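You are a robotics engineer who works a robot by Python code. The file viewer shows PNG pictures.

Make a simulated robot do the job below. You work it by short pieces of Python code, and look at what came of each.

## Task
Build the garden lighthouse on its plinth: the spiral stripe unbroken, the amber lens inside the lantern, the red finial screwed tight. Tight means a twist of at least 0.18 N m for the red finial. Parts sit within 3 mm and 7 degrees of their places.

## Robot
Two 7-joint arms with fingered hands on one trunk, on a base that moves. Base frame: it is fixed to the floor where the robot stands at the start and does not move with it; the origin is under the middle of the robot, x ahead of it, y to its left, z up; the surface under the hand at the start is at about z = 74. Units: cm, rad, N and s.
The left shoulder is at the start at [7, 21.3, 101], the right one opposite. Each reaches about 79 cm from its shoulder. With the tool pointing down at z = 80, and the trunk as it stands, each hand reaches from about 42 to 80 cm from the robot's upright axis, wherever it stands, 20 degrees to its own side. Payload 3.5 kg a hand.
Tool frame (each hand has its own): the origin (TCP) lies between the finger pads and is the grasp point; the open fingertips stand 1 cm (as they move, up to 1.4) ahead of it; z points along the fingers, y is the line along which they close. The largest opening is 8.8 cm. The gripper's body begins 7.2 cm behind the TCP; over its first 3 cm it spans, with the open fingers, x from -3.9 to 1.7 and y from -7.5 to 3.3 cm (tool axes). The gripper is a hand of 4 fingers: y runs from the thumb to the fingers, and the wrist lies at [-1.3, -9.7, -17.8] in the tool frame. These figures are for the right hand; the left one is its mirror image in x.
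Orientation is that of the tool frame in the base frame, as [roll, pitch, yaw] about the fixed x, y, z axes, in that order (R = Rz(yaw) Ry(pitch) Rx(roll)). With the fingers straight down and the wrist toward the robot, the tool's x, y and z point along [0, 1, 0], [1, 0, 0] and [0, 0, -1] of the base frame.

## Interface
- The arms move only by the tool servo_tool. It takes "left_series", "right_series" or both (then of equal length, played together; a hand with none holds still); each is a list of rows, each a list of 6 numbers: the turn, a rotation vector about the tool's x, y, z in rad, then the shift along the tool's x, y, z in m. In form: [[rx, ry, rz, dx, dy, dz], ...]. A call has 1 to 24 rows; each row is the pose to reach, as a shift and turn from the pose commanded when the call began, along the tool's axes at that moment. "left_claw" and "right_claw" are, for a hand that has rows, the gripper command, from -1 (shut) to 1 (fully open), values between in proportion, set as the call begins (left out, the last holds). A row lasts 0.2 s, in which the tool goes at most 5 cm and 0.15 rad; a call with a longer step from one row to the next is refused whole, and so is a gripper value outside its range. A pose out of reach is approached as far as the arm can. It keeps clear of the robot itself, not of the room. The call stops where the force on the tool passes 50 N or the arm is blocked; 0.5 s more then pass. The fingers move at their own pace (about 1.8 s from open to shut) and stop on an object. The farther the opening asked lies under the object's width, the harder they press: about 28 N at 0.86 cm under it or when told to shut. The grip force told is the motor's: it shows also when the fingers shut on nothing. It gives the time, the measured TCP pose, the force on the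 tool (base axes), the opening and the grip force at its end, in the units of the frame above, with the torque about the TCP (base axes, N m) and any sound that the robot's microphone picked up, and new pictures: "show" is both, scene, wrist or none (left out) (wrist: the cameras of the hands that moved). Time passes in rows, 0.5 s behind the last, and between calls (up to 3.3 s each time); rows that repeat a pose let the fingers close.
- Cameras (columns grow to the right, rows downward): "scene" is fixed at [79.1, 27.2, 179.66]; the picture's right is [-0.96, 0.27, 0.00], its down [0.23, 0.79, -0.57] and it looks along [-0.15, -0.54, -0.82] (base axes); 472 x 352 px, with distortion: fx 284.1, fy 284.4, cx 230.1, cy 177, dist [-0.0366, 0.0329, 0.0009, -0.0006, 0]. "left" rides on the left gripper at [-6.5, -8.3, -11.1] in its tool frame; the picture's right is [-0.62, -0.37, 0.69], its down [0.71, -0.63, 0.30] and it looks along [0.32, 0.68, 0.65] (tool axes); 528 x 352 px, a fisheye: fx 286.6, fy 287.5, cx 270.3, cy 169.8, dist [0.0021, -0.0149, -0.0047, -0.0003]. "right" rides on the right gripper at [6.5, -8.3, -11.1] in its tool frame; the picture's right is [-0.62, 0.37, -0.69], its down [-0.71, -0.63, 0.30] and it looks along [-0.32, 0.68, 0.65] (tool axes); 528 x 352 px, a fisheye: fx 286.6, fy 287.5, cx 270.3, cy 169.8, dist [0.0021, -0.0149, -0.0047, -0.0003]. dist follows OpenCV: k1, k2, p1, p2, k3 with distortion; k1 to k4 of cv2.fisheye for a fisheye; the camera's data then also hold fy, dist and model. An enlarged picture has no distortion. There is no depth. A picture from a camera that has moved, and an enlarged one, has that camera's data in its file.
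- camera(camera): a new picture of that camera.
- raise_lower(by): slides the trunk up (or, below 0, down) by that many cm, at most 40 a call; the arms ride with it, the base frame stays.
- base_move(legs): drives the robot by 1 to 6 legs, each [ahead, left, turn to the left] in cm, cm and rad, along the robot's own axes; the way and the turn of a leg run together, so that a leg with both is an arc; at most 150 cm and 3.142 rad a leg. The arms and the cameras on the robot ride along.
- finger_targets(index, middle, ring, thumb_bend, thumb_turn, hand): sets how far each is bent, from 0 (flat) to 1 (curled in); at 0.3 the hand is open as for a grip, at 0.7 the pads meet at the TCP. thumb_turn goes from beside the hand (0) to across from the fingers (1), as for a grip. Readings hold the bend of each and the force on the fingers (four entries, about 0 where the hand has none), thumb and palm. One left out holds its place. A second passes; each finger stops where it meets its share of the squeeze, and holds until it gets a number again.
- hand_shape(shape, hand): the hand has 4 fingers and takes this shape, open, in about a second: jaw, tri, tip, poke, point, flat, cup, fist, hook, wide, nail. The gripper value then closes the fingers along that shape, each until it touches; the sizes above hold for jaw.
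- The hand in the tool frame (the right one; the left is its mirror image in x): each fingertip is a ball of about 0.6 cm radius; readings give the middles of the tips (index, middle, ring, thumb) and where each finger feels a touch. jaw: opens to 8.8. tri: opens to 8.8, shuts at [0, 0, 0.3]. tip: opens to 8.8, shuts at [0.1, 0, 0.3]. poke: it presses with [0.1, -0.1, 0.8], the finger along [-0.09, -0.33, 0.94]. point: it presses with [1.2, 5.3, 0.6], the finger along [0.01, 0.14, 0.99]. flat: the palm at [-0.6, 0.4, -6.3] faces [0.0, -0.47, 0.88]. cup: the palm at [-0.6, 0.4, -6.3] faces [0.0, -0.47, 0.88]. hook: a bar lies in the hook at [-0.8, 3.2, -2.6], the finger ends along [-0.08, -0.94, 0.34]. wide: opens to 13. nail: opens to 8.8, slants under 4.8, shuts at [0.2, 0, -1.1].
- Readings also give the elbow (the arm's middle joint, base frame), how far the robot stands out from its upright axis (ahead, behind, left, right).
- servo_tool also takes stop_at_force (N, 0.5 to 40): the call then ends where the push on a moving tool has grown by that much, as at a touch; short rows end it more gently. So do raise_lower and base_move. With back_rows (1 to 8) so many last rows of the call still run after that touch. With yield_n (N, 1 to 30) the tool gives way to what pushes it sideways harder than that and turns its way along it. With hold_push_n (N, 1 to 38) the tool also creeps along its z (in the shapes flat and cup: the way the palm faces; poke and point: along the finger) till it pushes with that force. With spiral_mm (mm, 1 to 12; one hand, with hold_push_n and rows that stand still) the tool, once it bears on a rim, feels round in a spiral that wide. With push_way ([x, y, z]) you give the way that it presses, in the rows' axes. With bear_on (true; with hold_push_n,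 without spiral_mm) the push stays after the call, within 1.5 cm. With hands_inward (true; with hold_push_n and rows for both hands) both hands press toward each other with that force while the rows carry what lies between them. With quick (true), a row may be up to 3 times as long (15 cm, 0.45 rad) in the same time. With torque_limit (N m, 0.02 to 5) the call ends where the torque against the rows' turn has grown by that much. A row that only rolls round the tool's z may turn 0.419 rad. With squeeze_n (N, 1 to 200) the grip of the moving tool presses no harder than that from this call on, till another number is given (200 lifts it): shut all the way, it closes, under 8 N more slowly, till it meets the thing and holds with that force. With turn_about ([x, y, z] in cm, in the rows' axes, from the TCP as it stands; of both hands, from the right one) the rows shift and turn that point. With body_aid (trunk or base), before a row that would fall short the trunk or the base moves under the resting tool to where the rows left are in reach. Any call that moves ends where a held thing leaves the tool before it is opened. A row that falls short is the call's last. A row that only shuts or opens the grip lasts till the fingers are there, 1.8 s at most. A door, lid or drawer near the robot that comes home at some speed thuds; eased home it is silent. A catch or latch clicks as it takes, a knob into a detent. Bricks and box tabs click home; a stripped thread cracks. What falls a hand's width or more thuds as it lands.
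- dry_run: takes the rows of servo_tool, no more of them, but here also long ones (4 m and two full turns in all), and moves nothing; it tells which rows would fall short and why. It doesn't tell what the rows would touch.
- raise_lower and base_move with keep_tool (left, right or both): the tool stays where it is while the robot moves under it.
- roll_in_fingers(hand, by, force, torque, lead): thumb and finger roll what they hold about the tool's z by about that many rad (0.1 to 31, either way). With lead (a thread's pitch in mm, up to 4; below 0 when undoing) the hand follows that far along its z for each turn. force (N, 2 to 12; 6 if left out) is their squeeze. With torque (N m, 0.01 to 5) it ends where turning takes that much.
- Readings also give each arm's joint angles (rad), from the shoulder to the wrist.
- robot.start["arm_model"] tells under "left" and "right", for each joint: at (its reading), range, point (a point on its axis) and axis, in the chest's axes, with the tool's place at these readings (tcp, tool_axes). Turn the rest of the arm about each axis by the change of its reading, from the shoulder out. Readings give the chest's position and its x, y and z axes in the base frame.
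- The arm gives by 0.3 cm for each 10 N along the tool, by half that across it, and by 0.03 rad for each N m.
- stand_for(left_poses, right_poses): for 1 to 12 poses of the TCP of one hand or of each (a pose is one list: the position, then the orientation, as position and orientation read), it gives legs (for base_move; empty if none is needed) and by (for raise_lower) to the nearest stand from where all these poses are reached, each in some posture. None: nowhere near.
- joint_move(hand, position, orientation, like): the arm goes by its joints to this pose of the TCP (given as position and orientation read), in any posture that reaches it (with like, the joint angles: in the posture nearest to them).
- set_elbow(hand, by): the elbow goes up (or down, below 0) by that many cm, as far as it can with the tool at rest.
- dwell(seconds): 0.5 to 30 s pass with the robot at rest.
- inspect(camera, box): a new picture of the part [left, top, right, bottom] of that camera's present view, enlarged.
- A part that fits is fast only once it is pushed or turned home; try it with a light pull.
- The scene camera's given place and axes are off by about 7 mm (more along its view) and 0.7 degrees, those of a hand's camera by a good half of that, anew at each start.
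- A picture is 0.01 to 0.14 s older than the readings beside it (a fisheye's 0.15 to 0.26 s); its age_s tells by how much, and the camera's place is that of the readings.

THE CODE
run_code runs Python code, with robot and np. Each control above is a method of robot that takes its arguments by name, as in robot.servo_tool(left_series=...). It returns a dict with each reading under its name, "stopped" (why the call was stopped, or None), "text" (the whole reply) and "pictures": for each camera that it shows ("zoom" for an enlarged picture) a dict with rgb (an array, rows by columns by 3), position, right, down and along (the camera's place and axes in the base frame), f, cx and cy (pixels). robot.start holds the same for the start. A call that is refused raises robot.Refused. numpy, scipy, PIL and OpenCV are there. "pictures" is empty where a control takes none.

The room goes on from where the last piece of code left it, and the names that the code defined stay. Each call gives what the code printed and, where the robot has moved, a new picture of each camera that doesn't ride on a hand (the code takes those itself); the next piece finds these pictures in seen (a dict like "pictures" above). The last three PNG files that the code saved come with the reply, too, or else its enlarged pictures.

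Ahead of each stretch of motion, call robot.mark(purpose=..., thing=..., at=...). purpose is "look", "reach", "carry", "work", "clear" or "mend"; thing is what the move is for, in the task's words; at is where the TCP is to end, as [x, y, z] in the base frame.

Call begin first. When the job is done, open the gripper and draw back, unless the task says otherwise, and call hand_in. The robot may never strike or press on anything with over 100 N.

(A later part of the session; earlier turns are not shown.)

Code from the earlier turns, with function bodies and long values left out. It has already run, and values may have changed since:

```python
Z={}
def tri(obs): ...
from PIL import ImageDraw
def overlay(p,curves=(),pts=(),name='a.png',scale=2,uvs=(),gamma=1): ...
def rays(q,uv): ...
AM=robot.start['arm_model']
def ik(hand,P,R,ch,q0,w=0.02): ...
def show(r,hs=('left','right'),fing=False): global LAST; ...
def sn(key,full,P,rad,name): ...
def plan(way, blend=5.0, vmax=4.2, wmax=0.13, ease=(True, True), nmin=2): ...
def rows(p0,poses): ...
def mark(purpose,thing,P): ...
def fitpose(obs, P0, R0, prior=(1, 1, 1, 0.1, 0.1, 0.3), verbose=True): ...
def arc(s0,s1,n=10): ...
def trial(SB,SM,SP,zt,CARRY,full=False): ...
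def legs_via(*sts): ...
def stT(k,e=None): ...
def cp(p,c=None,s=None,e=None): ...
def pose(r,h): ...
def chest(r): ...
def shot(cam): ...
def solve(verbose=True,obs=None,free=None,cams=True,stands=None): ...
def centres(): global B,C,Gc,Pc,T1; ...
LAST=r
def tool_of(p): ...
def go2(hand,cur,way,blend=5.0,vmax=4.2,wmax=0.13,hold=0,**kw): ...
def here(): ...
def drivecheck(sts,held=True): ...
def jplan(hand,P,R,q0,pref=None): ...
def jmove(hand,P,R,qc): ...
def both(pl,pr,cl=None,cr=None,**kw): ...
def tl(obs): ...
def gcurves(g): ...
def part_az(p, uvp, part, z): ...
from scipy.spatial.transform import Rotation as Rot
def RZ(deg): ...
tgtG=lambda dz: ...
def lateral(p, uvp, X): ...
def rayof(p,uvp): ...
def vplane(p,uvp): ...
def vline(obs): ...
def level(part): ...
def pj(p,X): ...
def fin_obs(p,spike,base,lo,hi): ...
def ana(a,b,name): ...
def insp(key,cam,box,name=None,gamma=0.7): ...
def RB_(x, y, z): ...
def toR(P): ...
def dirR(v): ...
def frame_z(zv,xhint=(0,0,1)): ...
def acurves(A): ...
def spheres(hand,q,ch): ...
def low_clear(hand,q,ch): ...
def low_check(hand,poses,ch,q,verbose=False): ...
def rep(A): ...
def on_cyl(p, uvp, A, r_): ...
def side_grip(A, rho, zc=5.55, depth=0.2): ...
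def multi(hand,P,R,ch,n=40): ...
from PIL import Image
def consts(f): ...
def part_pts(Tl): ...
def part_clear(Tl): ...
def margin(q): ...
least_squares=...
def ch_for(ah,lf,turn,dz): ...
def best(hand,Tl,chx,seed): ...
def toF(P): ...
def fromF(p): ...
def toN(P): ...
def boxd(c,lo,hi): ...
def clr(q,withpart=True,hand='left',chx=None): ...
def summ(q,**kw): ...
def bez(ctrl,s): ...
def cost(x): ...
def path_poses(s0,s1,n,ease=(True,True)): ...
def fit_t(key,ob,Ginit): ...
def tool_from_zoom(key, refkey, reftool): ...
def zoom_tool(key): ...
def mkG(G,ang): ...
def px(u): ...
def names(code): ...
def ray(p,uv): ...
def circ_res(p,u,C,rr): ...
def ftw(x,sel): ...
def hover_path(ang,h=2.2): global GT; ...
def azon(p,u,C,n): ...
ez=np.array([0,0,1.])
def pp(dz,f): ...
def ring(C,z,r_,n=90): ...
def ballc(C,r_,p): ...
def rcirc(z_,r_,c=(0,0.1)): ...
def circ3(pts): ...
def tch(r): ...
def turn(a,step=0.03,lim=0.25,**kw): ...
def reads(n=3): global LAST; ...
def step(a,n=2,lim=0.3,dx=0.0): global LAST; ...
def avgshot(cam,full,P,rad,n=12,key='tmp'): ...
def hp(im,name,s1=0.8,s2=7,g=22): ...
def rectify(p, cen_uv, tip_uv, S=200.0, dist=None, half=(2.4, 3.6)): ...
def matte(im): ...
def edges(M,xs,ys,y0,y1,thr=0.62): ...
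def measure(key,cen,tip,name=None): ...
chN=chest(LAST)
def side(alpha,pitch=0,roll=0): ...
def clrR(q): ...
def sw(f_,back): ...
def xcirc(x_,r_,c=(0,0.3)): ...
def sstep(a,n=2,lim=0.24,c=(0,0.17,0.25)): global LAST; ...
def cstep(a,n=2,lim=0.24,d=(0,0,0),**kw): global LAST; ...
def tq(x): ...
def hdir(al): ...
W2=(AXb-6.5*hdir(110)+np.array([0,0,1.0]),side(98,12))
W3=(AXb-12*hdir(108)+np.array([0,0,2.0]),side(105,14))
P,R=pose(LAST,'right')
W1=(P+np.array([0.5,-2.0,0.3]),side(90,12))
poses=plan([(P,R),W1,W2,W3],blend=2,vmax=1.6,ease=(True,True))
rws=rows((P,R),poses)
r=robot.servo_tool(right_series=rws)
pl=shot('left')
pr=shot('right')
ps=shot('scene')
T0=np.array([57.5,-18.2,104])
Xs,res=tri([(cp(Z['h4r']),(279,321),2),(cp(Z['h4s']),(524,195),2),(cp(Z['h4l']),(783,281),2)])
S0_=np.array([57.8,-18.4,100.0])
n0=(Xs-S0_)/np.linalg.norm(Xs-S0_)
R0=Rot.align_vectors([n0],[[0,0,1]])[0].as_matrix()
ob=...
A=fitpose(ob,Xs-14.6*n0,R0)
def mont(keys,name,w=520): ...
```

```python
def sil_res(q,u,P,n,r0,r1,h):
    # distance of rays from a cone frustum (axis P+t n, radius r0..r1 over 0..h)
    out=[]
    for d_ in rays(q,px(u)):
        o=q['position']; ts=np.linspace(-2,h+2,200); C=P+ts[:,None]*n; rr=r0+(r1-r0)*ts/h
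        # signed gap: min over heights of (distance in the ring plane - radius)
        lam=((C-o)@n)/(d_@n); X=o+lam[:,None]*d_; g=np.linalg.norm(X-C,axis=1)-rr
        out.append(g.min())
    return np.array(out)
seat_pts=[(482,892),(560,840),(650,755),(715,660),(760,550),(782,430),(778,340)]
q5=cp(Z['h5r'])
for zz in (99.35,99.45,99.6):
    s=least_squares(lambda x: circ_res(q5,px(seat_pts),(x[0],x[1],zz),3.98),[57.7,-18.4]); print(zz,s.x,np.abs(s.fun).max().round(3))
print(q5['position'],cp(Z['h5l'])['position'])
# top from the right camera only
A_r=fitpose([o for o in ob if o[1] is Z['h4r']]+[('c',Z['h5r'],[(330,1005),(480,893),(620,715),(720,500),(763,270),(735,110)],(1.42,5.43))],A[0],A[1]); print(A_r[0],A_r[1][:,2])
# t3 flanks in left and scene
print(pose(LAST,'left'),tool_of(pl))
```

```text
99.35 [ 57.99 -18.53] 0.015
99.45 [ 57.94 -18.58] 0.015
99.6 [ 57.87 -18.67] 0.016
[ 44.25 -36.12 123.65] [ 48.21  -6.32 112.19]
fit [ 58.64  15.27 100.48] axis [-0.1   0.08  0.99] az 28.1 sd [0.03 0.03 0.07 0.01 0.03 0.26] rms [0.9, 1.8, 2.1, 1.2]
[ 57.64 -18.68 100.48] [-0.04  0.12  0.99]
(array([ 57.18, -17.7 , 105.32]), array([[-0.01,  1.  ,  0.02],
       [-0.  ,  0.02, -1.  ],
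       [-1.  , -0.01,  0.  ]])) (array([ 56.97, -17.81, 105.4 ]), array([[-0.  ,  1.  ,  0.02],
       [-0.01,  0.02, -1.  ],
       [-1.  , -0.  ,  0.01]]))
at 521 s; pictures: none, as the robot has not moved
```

```python
P,R=pose(LAST,'left')
n=A[1][:,2]; ax_=np.cross(n,ez); ax_=ax_/np.linalg.norm(ax_)*np.arccos(n[2])
A0=A[0]
poses=[]
for f,dz in ((0.12,0.06),(0.32,0.18),(0.55,0.32),(0.78,0.47),(0.94,0.6),(1,0.75),(1,0.9),(1,1.05),(1,1.15)):
    Rd=Rot.from_rotvec(ax_*f).as_matrix(); A1=A0+np.array([0.22*f,0.07*f,-dz])
    poses.append((A1+Rd@(P-A0),Rd@R))
rws=rows((P,R),poses); print(np.round(np.array(rws)*[1,1,1,100,100,100],2)[[0,4,-1]])
print(robot.dry_run(left_series=rws)['text'][:200])
mark('mend','gallery with lantern',poses[-1][0])
r=robot.servo_tool(left_series=rws,stop_at_force=4.5); show(r,('left',),True)
pl=shot('left'); pr=shot('right'); ps=shot('scene')
sn('i2r',pr,T0,12,'i2r.png'); sn('i2l',pl,T0-np.array([0,0,3]),13,'i2l.png'); sn('i2s',ps,T0,12,'i2s.png')
```

```text
[[-0.    0.02 -0.    0.04  0.05  0.07]
 [-0.    0.12 -0.03  0.51  0.37  0.55]
 [-0.    0.13 -0.03  1.06  0.4   0.58]]
every row is in reach
left fingertips at the last pose, as now bent (base frame): [[60.9, -18.7, 104.6], [60.8, -18.6, 103.5], [65.7, -15.9, 101.6], [55.1, -18.9, 104.2]]
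t 523.5 stopped: stopped in row 9 (left hand): the force on the tool changed by as much as was asked; the commanded pose now lies on the row's line, as far along as the tool got base [ 9.39 15.9 ] 14.6 chest z 119.56 {}
  left uv [ 58.34  15.44 104.82] hd 33.6 z [ 0.55 -0.83 -0.12] F [0.5, -0.2, 1.6] M [-0.02, 0.07, 0.0] w 4.21 grip 11.4 q [0.71, 0.318, 1.778, 2.063, -0.641, 0.862, -1.201] elb [28.13 49.29 97.96]
   tips [[-0.37, 3.29, 0.39], [0.66, 3.28, 0.44], [2.7, 8.25, -1.98], [0.52, -2.34, 0.53]] bend [0.45, 0.45, 0.0, 0.35, 1.0] ff [5.0, 6.4, 0.0, 0.0, 11.9, 0.0] {'left_touch': [[-0.38, 3.19, 0.34], [0.72, 3.31, 0.43], None, [0.41, -2.19, 0.58]]}
at 524 s; pictures: scene, i2r.png, i2l.png, i2s.png
```

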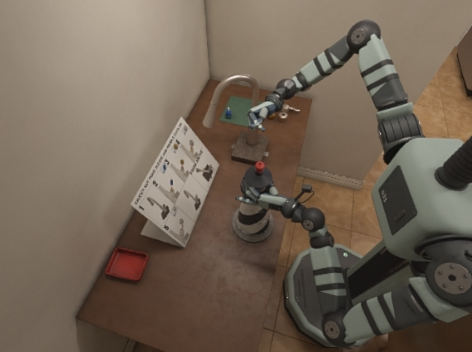

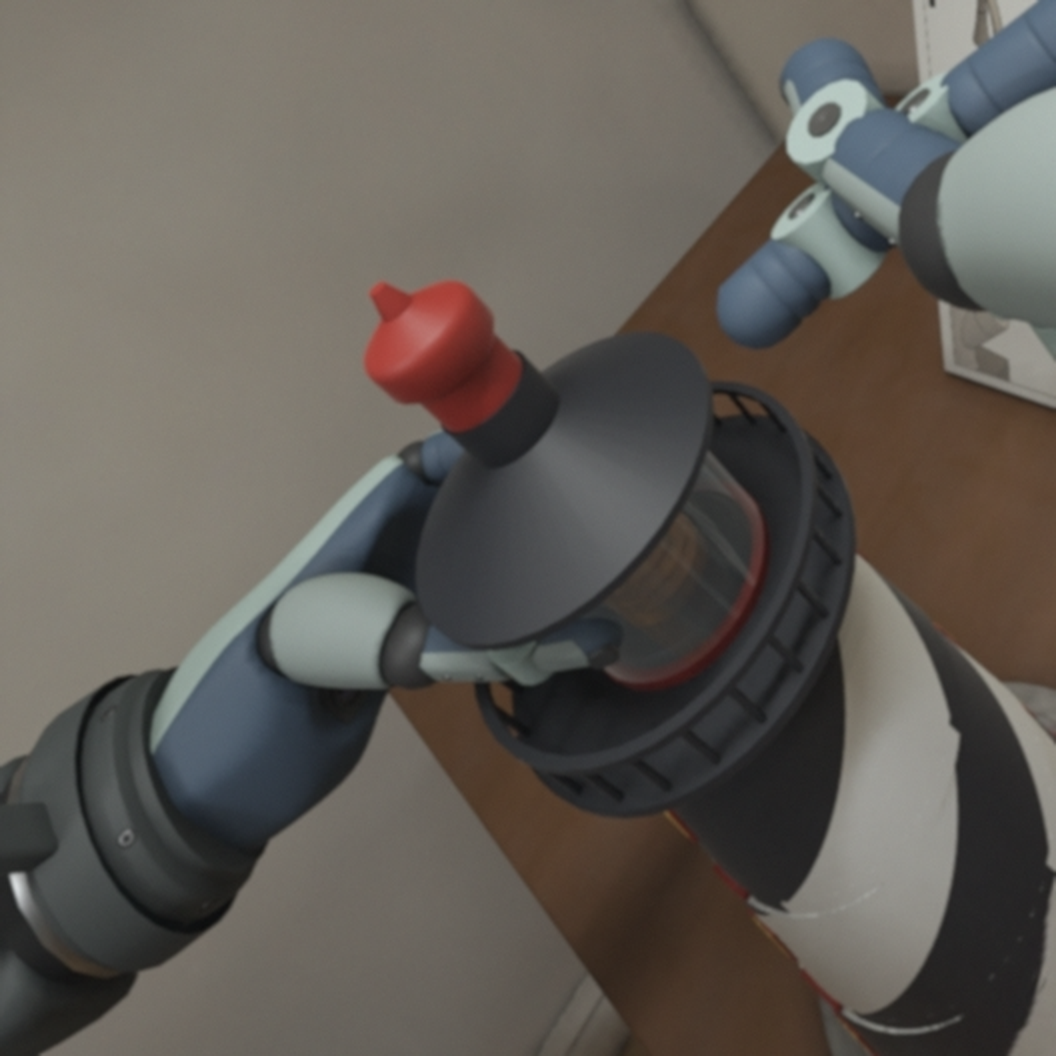

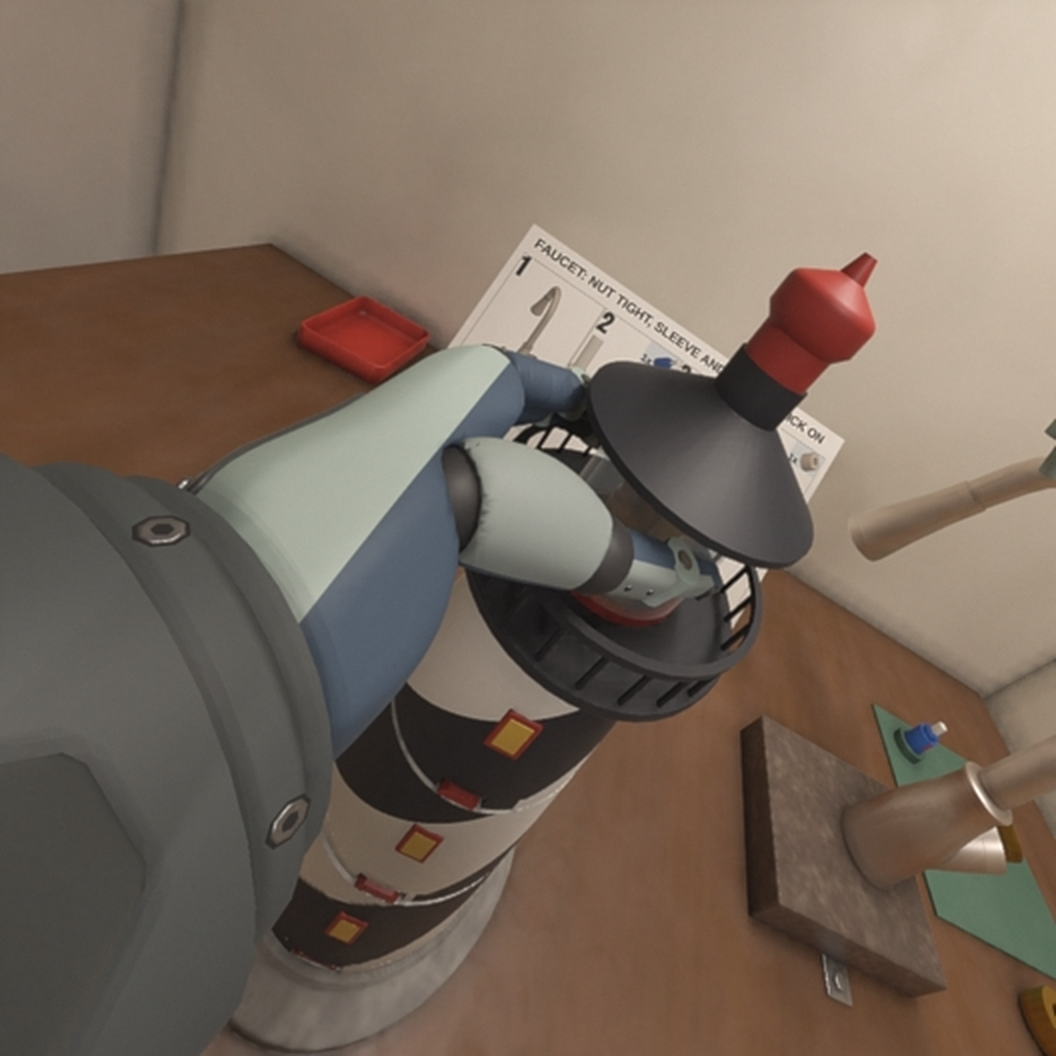

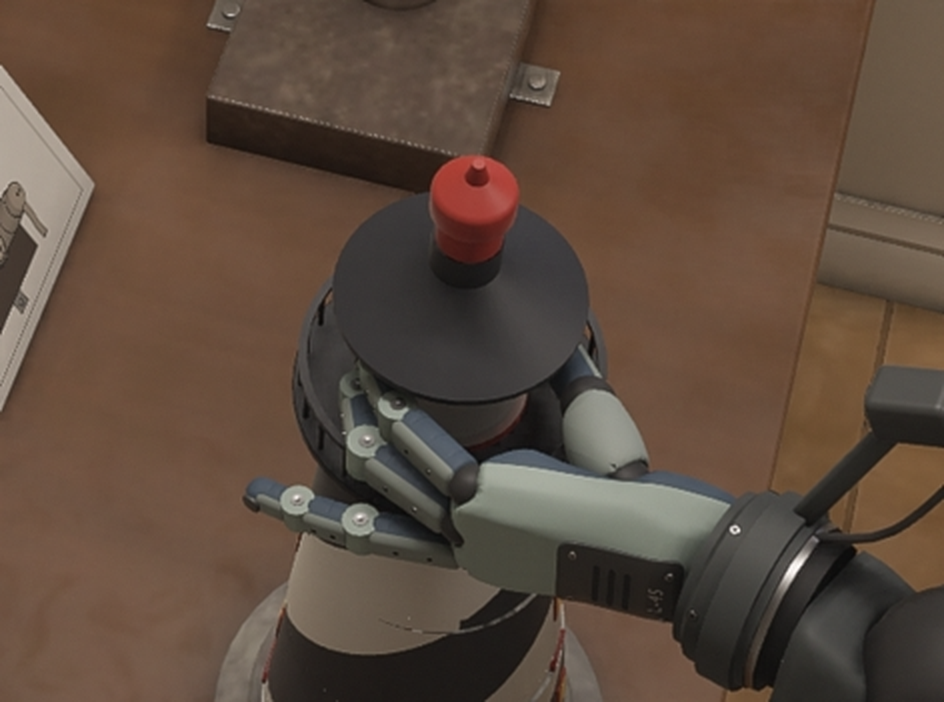

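```python
Xs,res=tri([(cp(Z['i2r']),(377,289),2),(cp(Z['i2s']),(478,165),2),(cp(Z['i2l']),(872,257),2)]); print(Xs,res)
ob=[('p',Z['i2r'],(377,289),(0,0,14.6)),('p',Z['i2s'],(478,165),(0,0,14.6)),('p',Z['i2l'],(872,257),(0,0,14.6)),
('c',Z['i2s'],[(565,360),(495,399),(415,393),(353,345)],(7.3,4.28)),('c',Z['i2s'],[(345,245),(400,200),(565,238),(588,290)],(7.62,4.28)),
('c',Z['i2s'],[(293,385),(303,435),(330,480)],(1.5,5.43)),
('c',Z['i2l'],[(467,572),(500,645),(560,698),(630,721),(680,712)],(1.42,5.43)),('c',Z['i2l'],[(590,418),(640,492),(710,548),(775,568)],(7.3,4.28)),
('c',Z['i2r'],[(560,793),(630,817),(690,797),(800,690),(855,560),(845,480)],(1.42,5.43)),('c',Z['i2r'],[(480,647),(550,628),(650,540),(712,420)],(7.3,4.28))]
A=fitpose(ob,Xs-14.6*ez,np.eye(3)); print(A[0],A[1][:,2],np.degrees(np.arccos(A[1][2,2])))
overlay(Z['i2r'],acurves(A),name='o1.png')
sn('i3r',pr,np.array([57.7,-18.4,97]),6,'i3r.png'); sn('i3l',pl,np.array([57.7,-18.4,89]),10,'i3l.png');
```

```text
[ 57.81 -18.68 114.21] [0.11, 0.1, 0.13]
fit [58.8  15.53 99.65] axis [-0.   -0.01  1.  ] az 38.3 sd [0.02 0.03 0.02 0.   0.   0.24] rms [0.7, 1.2, 3.0, 6.6, 1.4, 2.0, 9.8, 6.0, 4.1, 6.2]
[ 57.92 -18.55  99.65] [-0.01 -0.    1.  ] 0.4076269272863277
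at 524 s; pictures: o1.png, i3r.png, i3l.png
```

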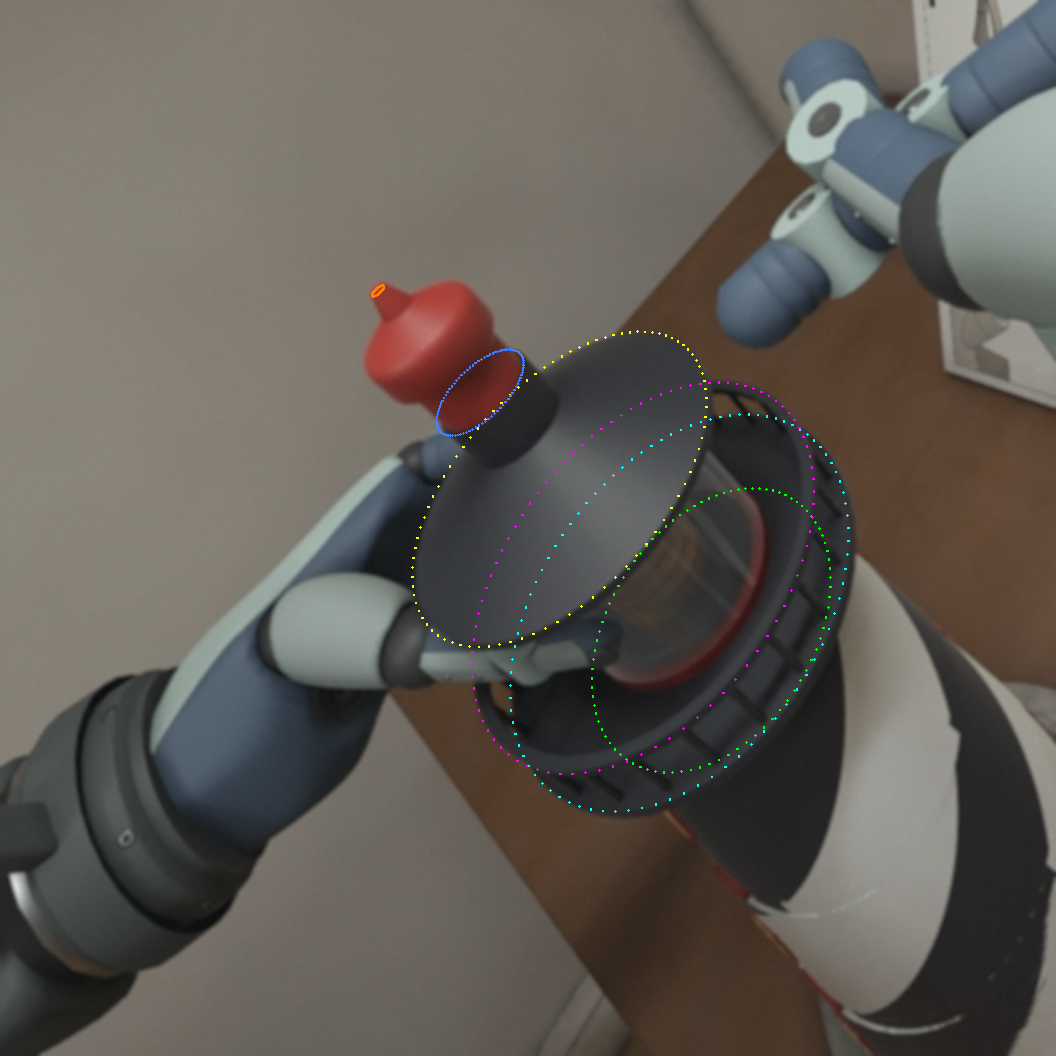

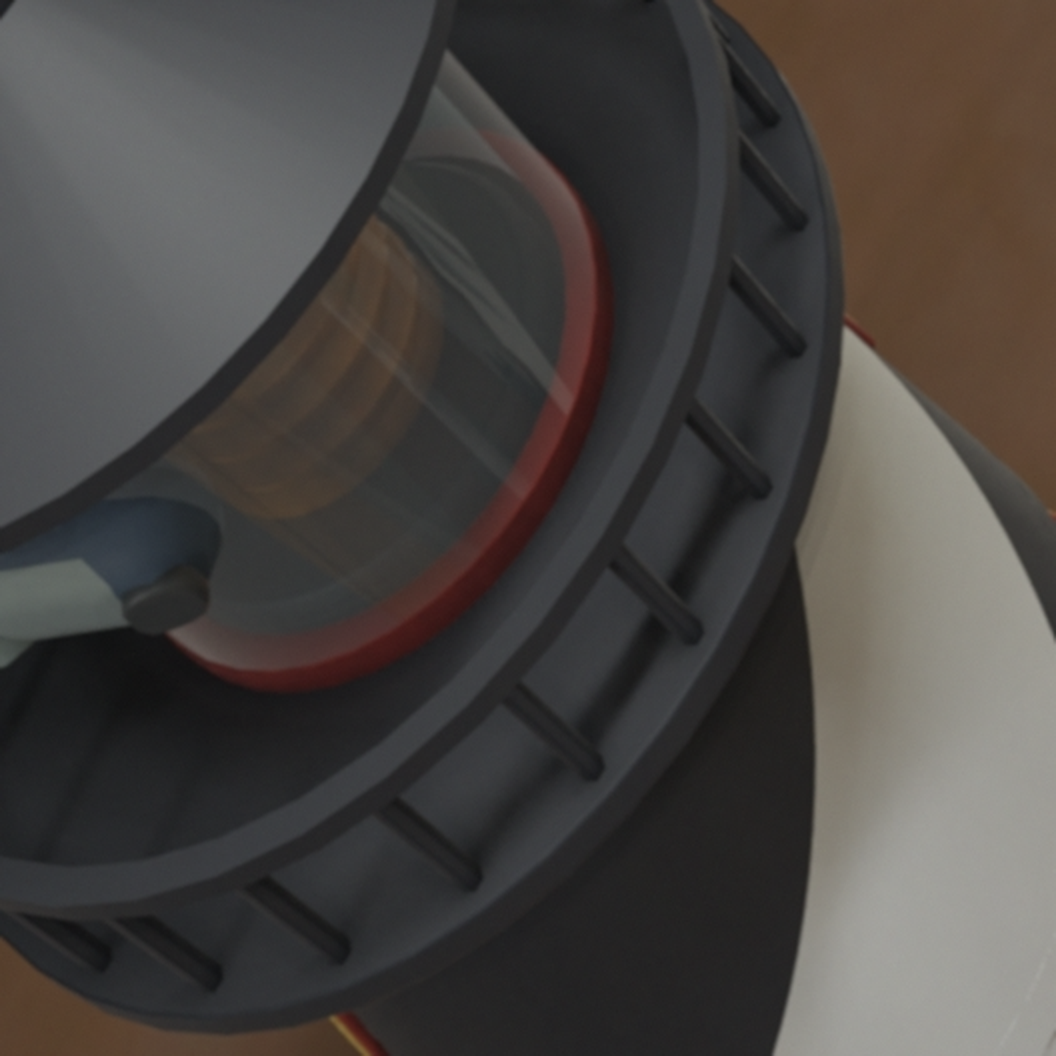

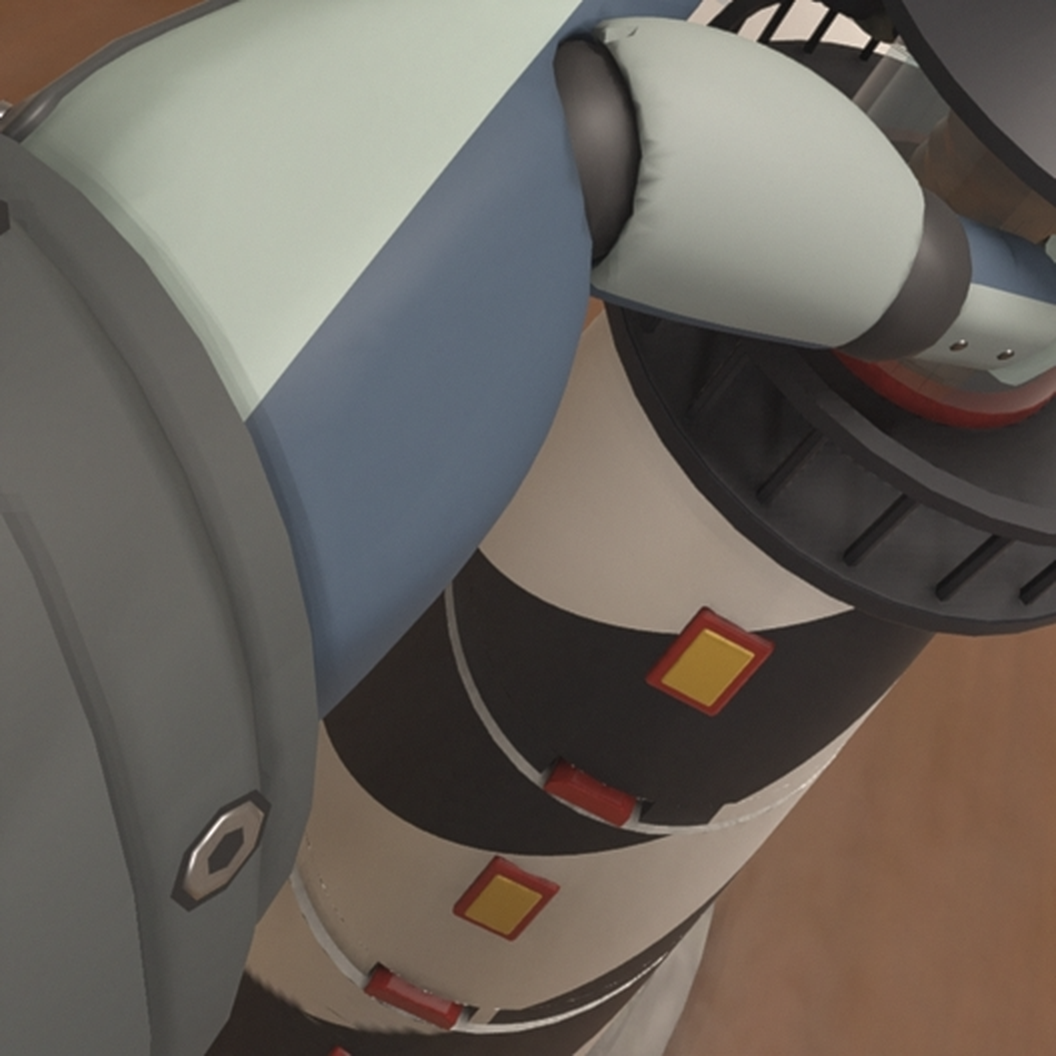

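```python
P,R=pose(LAST,'left'); qL=np.array(LAST['left_joint angles'])
print(chN[0], LAST['chest position'])
AX3=np.array([57.8,-18.45,0])
def aroundL(az,dist,z,pitch):
    a=np.radians(az); z_=-np.array([np.cos(a),np.sin(a),0]); x_=-ez; y_=np.cross(z_,x_); R_=np.c_[x_,y_,z_]@Rot.from_rotvec([0,np.radians(pitch),0]).as_matrix()
    return AX3-z_*dist+np.array([0,0,z]),R_
print(aroundL(91,0,105,7)[1].round(2),R.round(2))
for az,dist,z,pt_ in ((91,12,106.5,7),(100,12,103,10),(110,12,100,10),(115,11,98,10),(120,11,98,15),(105,13,96,10)):
    Tl=aroundL(az,dist,z,pt_); q,e=ik('left',*Tl,chN,qL); rg=np.array(AM['left']['range'])
    cam=Tl[0]+Tl[1]@np.array([-6.5,-8.3,-11.1]); d=cam-AX3
    print(az,dist,z,q.round(2),round(e,2),np.minimum(q-rg[:,0],rg[:,1]-q).min().round(2),'cam az',np.degrees(np.arctan2(d[1],d[0])).round(0),np.hypot(*d[:2]).round(1),cam[2].round(1))
```

```text
[ 16.72   8.23 119.4 ] [16.86, 7.88, 119.56]
[[-0.    1.    0.02]
 [ 0.12  0.02 -0.99]
 [-0.99  0.   -0.12]] [[-0.04  1.    0.01]
 [ 0.12  0.02 -0.99]
 [-0.99 -0.04 -0.12]]
91 12 106.5 [ 0.68  0.76  1.8   2.41 -0.59  0.8  -1.09] 0.0 0.1 cam az 111.0 23.7 114.3
100 12 103 [ 0.36  0.46  1.82  2.41 -1.07  0.78 -1.83] 0.0 0.11 cam az 121.0 23.3 111.3
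110 12 100 [ 0.15  0.23  1.79  2.31 -1.32  0.52 -2.15] 0.0 0.15 cam az 131.0 23.3 108.3
115 11 98 [ 0.13  0.13  1.75  2.18 -1.4   0.42 -2.14] 0.0 0.07 cam az 137.0 22.4 106.3
120 11 98 [ 0.03 -0.04  1.8   2.16 -1.47  0.36 -2.37] 0.0 0.0 cam az 142.0 21.7 107.2
105 13 96 [ 0.25  0.46  1.71  2.24 -1.17  0.52 -1.78] 0.0 0.27 cam az 125.0 24.3 104.3
at 524 s; pictures: none, as the robot has not moved
```

```python
mark('clear','lantern',P)
r=robot.finger_targets(index=0.35,middle=0.36,thumb_bend=0.42,hand='left'); show(r,('left',),True)
pl=shot('left'); pr=shot('right'); ps=shot('scene')
sn('j2r',pr,T0,12,'j2r.png'); sn('j2l',pl,T0-np.array([0,0,3]),13,'j2l.png'); sn('j2s',ps,T0,12,'j2s.png')
```

```text
t 524.8 stopped: None base [ 9.39 15.9 ] 14.6 chest z 119.57 {}
  left uv [ 58.35  15.46 104.83] hd 33.6 z [ 0.55 -0.83 -0.12] F [0.3, -0.1, 1.5] M [0.05, -0.12, 0.01] w 6.64 grip 1.2 q [0.71, 0.318, 1.777, 2.061, -0.644, 0.859, -1.206] elb [28.13 49.29 97.96]
   tips [[-0.42, 4.41, 0.37], [0.82, 4.29, 0.32], [2.7, 8.25, -1.98], [-0.01, -3.73, 0.36]] bend [0.35, 0.36, 0.0, 0.42, 0.98] ff [0.1, 1.9, 0.0, 0.0, 0.0, 0.0] {'left_touch': [None, [1.47, 5.32, -1.04], None, None]}
at 525 s; pictures: scene, j2r.png, j2l.png, j2s.png
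```

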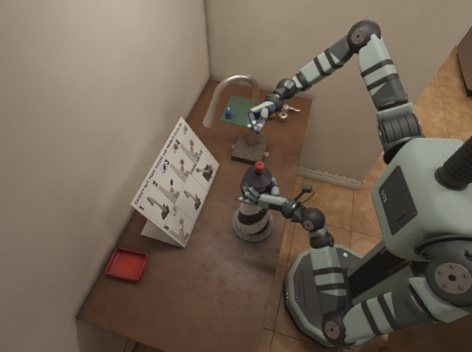

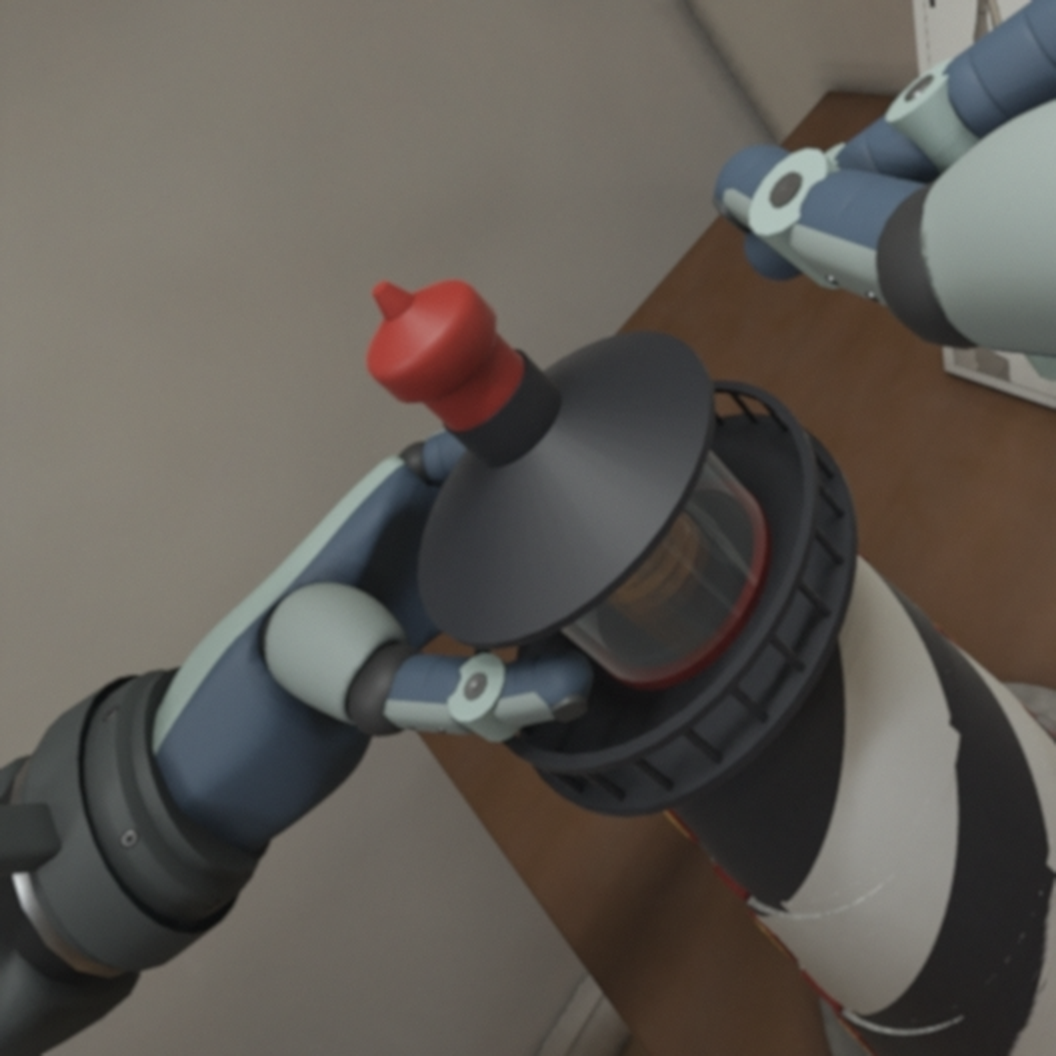

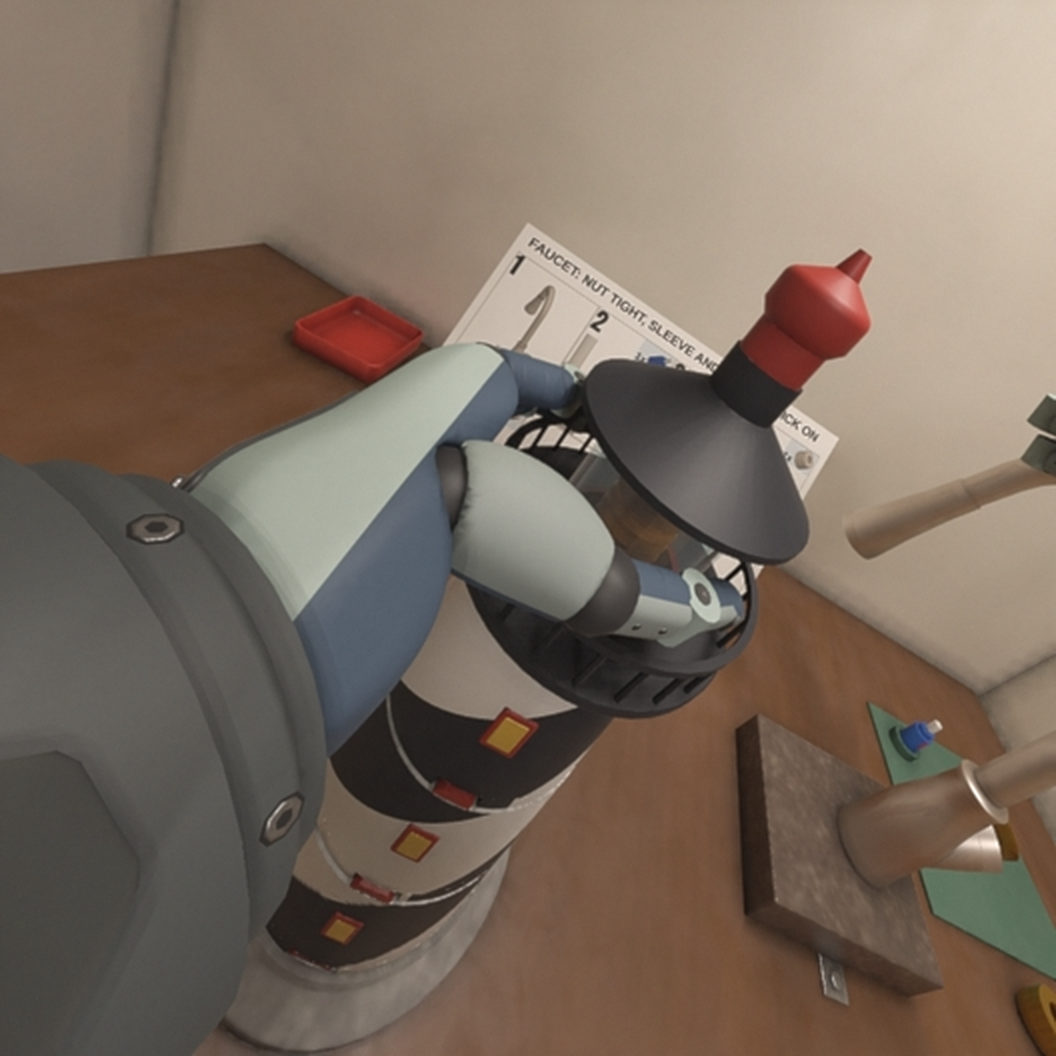

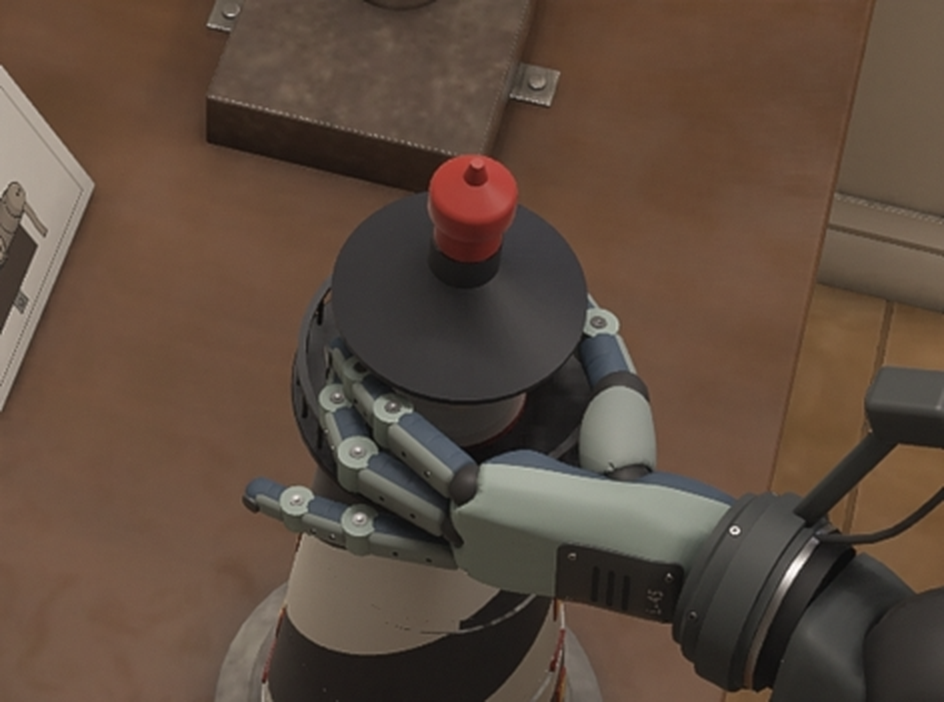

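```python
P,R=pose(LAST,'left')
bk=-R[:,2].copy(); bk[2]=0; bk/=np.linalg.norm(bk)
pre=[(P+np.array([0,0,0.2]),R),(P+np.array([0,0,0.45])+0.1*bk,R),(P+np.array([0,0,0.48])+0.6*bk,R),(P+np.array([0,0,0.52])+1.6*bk,R),(P+np.array([0,0,0.6])+3.0*bk,R)]
Wa=(P+np.array([0,0,0.8])+9.5*bk,R); Wb=aroundL(105,13,96,10)
poses=pre+plan([pre[-1],Wa,Wb],blend=3,vmax=2.2,ease=(False,True))
rws=rows((P,R),poses); print(len(rws))
print(robot.dry_run(left_series=rws)['text'][:300])
# clearance of the finger tips to the tower's axis along the way
tips=np.array(LAST['left_fingertips'])
print([ (round(float(np.hypot(*(p+Rr@tips.T).T[:,:2].T-AX3[:2,None]).min()),1) if False else round(float(min(np.linalg.norm((p+Rr@t_)[:2]-AX3[:2]) for t_ in tips)),1), round(float(p[2]),1)) for p,Rr in poses])
```

```text
14
every row is in reach
left fingertips at the last pose, as now bent (base frame): [[58.9, -5.2, 96.3], [58.7, -4.9, 95.0], [61.8, -1.3, 93.6], [51.0, -7.1, 95.8]]
[(4.0, 105.0), (4.0, 105.3), (4.0, 105.3), (4.2, 105.3), (4.9, 105.4), (6.3, 105.5), (8.0, 105.5), (9.7, 104.8), (10.8, 103.2), (11.4, 101.2), (12.1, 99.3), (12.6, 97.7), (13.0, 96.6), (13.2, 96.0)]
at 525 s; pictures: scene
```

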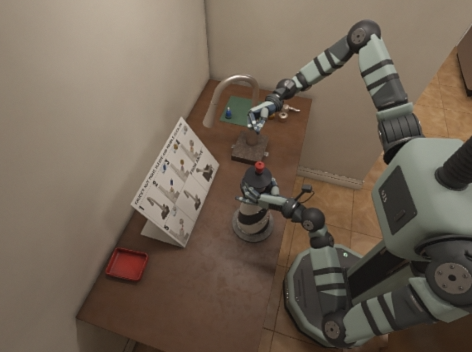

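```python
mark('clear','lantern',poses[-1][0])
r=robot.servo_tool(left_series=rws,right_series=[[0,0,0,0,0,0]]*len(rws),right_claw=0.0); show(r,('left','right'),True)
pl=shot('left'); pr=shot('right'); ps=shot('scene')
TW=np.array([57.75,-18.42,93])
sn('k2r',pr,TW,20,'k2r.png'); sn('k2l',pl,TW,20,'k2l.png'); sn('k2s',ps,TW,20,'k2s.png')
```

```text
t 528.0 stopped: None base [ 9.39 15.9 ] 14.6 chest z 119.71 {}
  left uv [48.92 24.55 95.99] hd 47.9 z [ 0.73 -0.66 -0.18] F [-0.2, 0.2, -0.1] M [-0.01, -0.03, -0.01] w 6.64 grip 0.2 q [0.257, 0.469, 1.686, 2.248, -1.199, 0.517, -1.778] elb [15.38 50.31 92.97]
   tips [[-0.52, 4.38, 0.32], [0.98, 4.35, 0.37], [2.7, 8.25, -1.98], [-0.01, -3.73, 0.36]] bend [0.35, 0.36, 0.0, 0.38, 0.98] ff [0.1, 0.1, 0.0, 0.0, 0.0, 0.0] {}
  right uv [ 62.26   4.22 114.5 ] hd 14.8 z [-0.25  0.94 -0.24] F [-0.1, 0.1, 0.4] M [0.01, -0.02, -0.01] w 4.3 grip 0.0 q [2.658, 0.813, -0.382, 1.901, -1.026, -0.356, 0.171] elb [ 38.34 -21.88 135.69]
   tips [[0.01, 2.8, 0.38], [-0.74, -0.32, -3.87], [-2.1, -0.67, -4.68], [0.05, -2.73, 0.23]] bend [0.5, 0.93, 0.95, 0.51, 1.0] ff [0.0, 0.0, 0.0, 0.0, 0.0, 0.1] {}
at 528 s; pictures: scene, k2r.png, k2l.png, k2s.png
```

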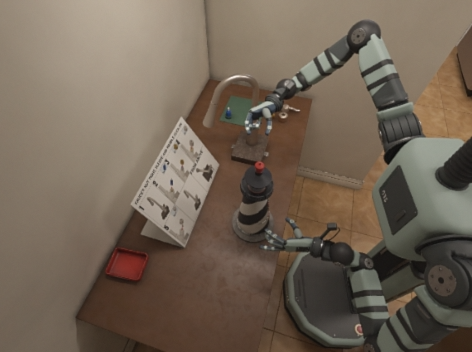

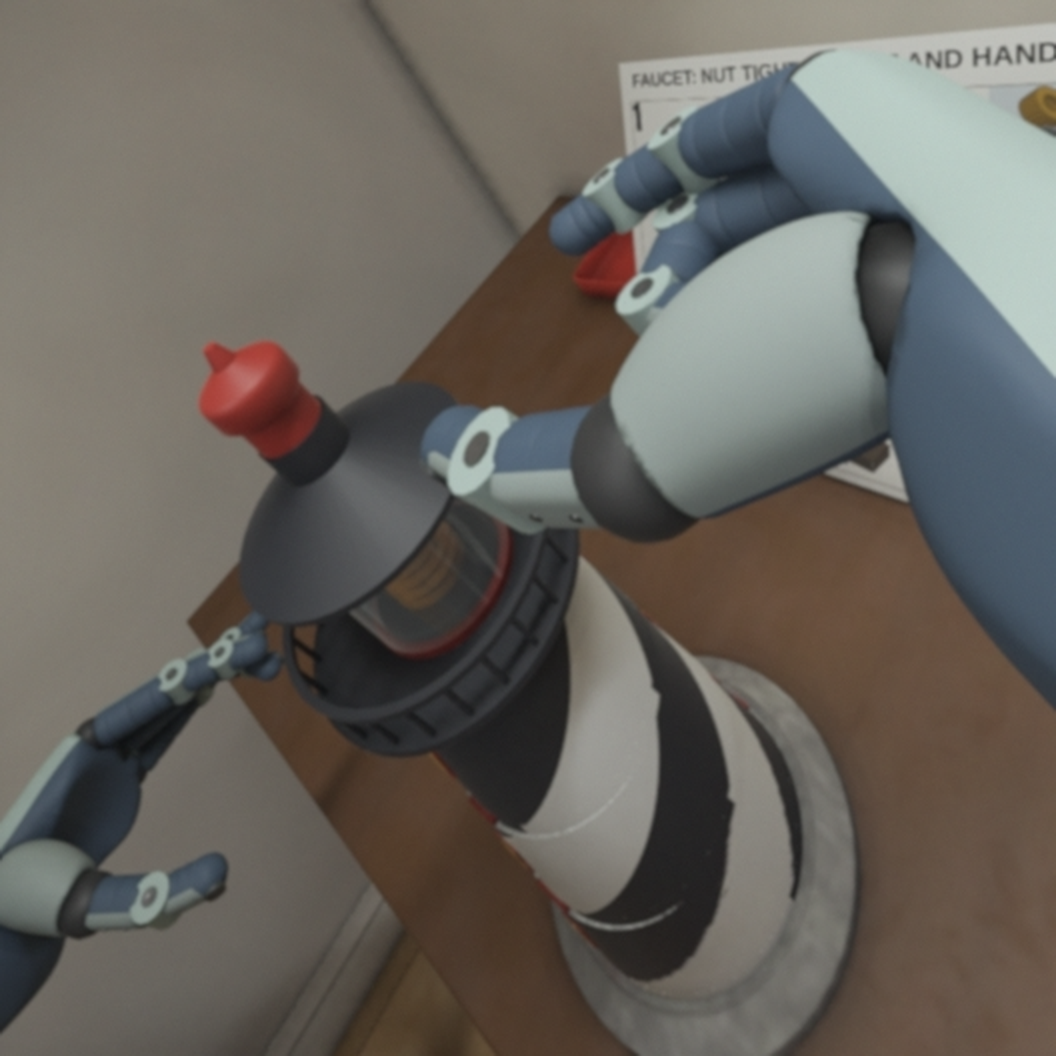

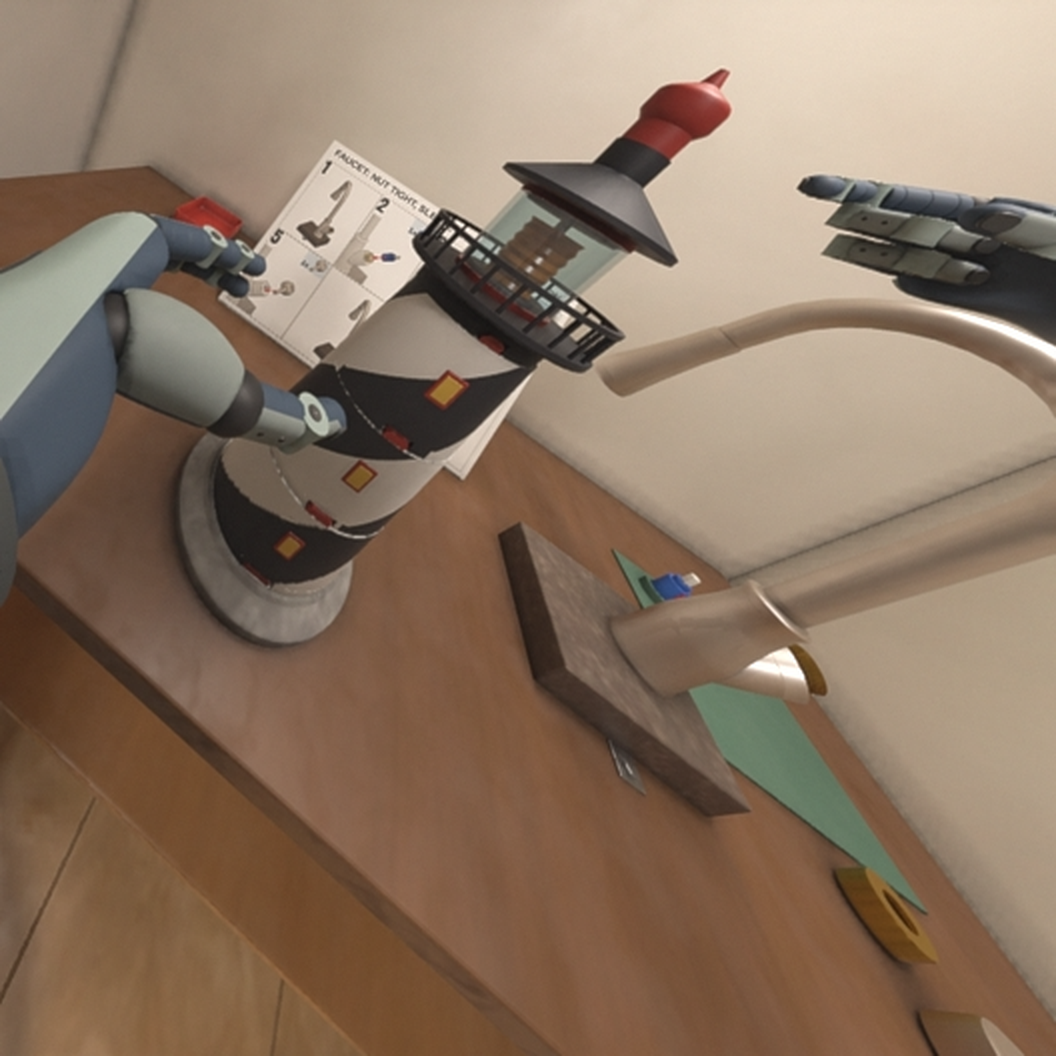

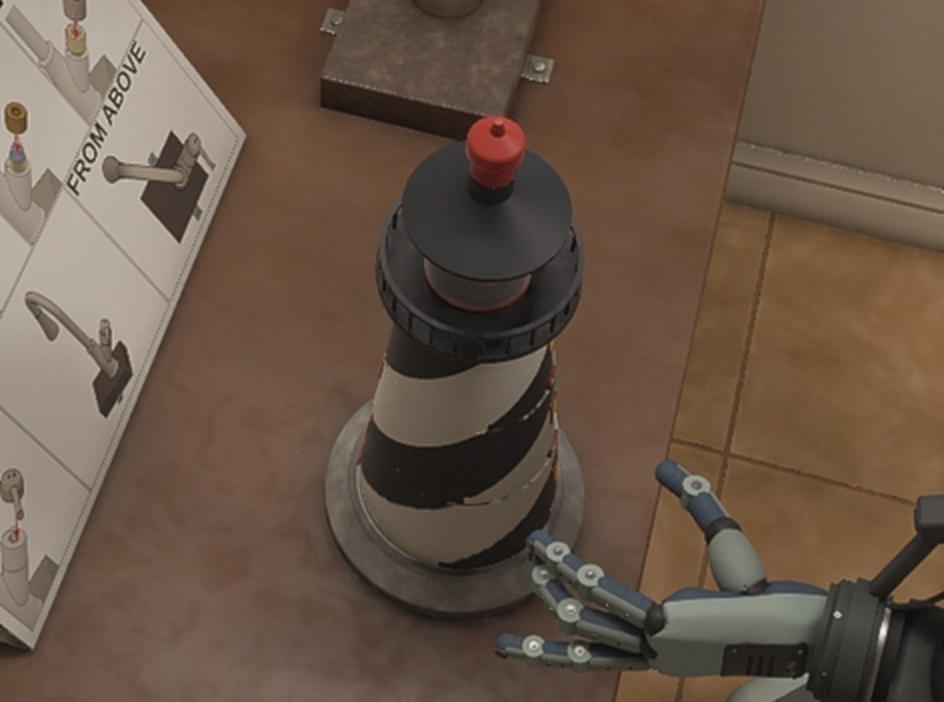

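```python
cc=np.array([57.75,-18.42,0])
sn('l1',pl,cc+[0,0,99.5],7,'l1.png'); sn('l2',pl,cc+[0,0,91],7,'l2.png'); sn('l3',pl,cc+[0,0,80],9.5,'l3.png')
for k in ('l1','l2','l3'): print(Z[k]['rgb'].shape,Z[k]['f'])
```

```text
(528, 528, 3) 596.1
(528, 528, 3) 787.6
(528, 528, 3) 797.4
at 528 s; pictures: l1.png, l2.png, l3.png
```

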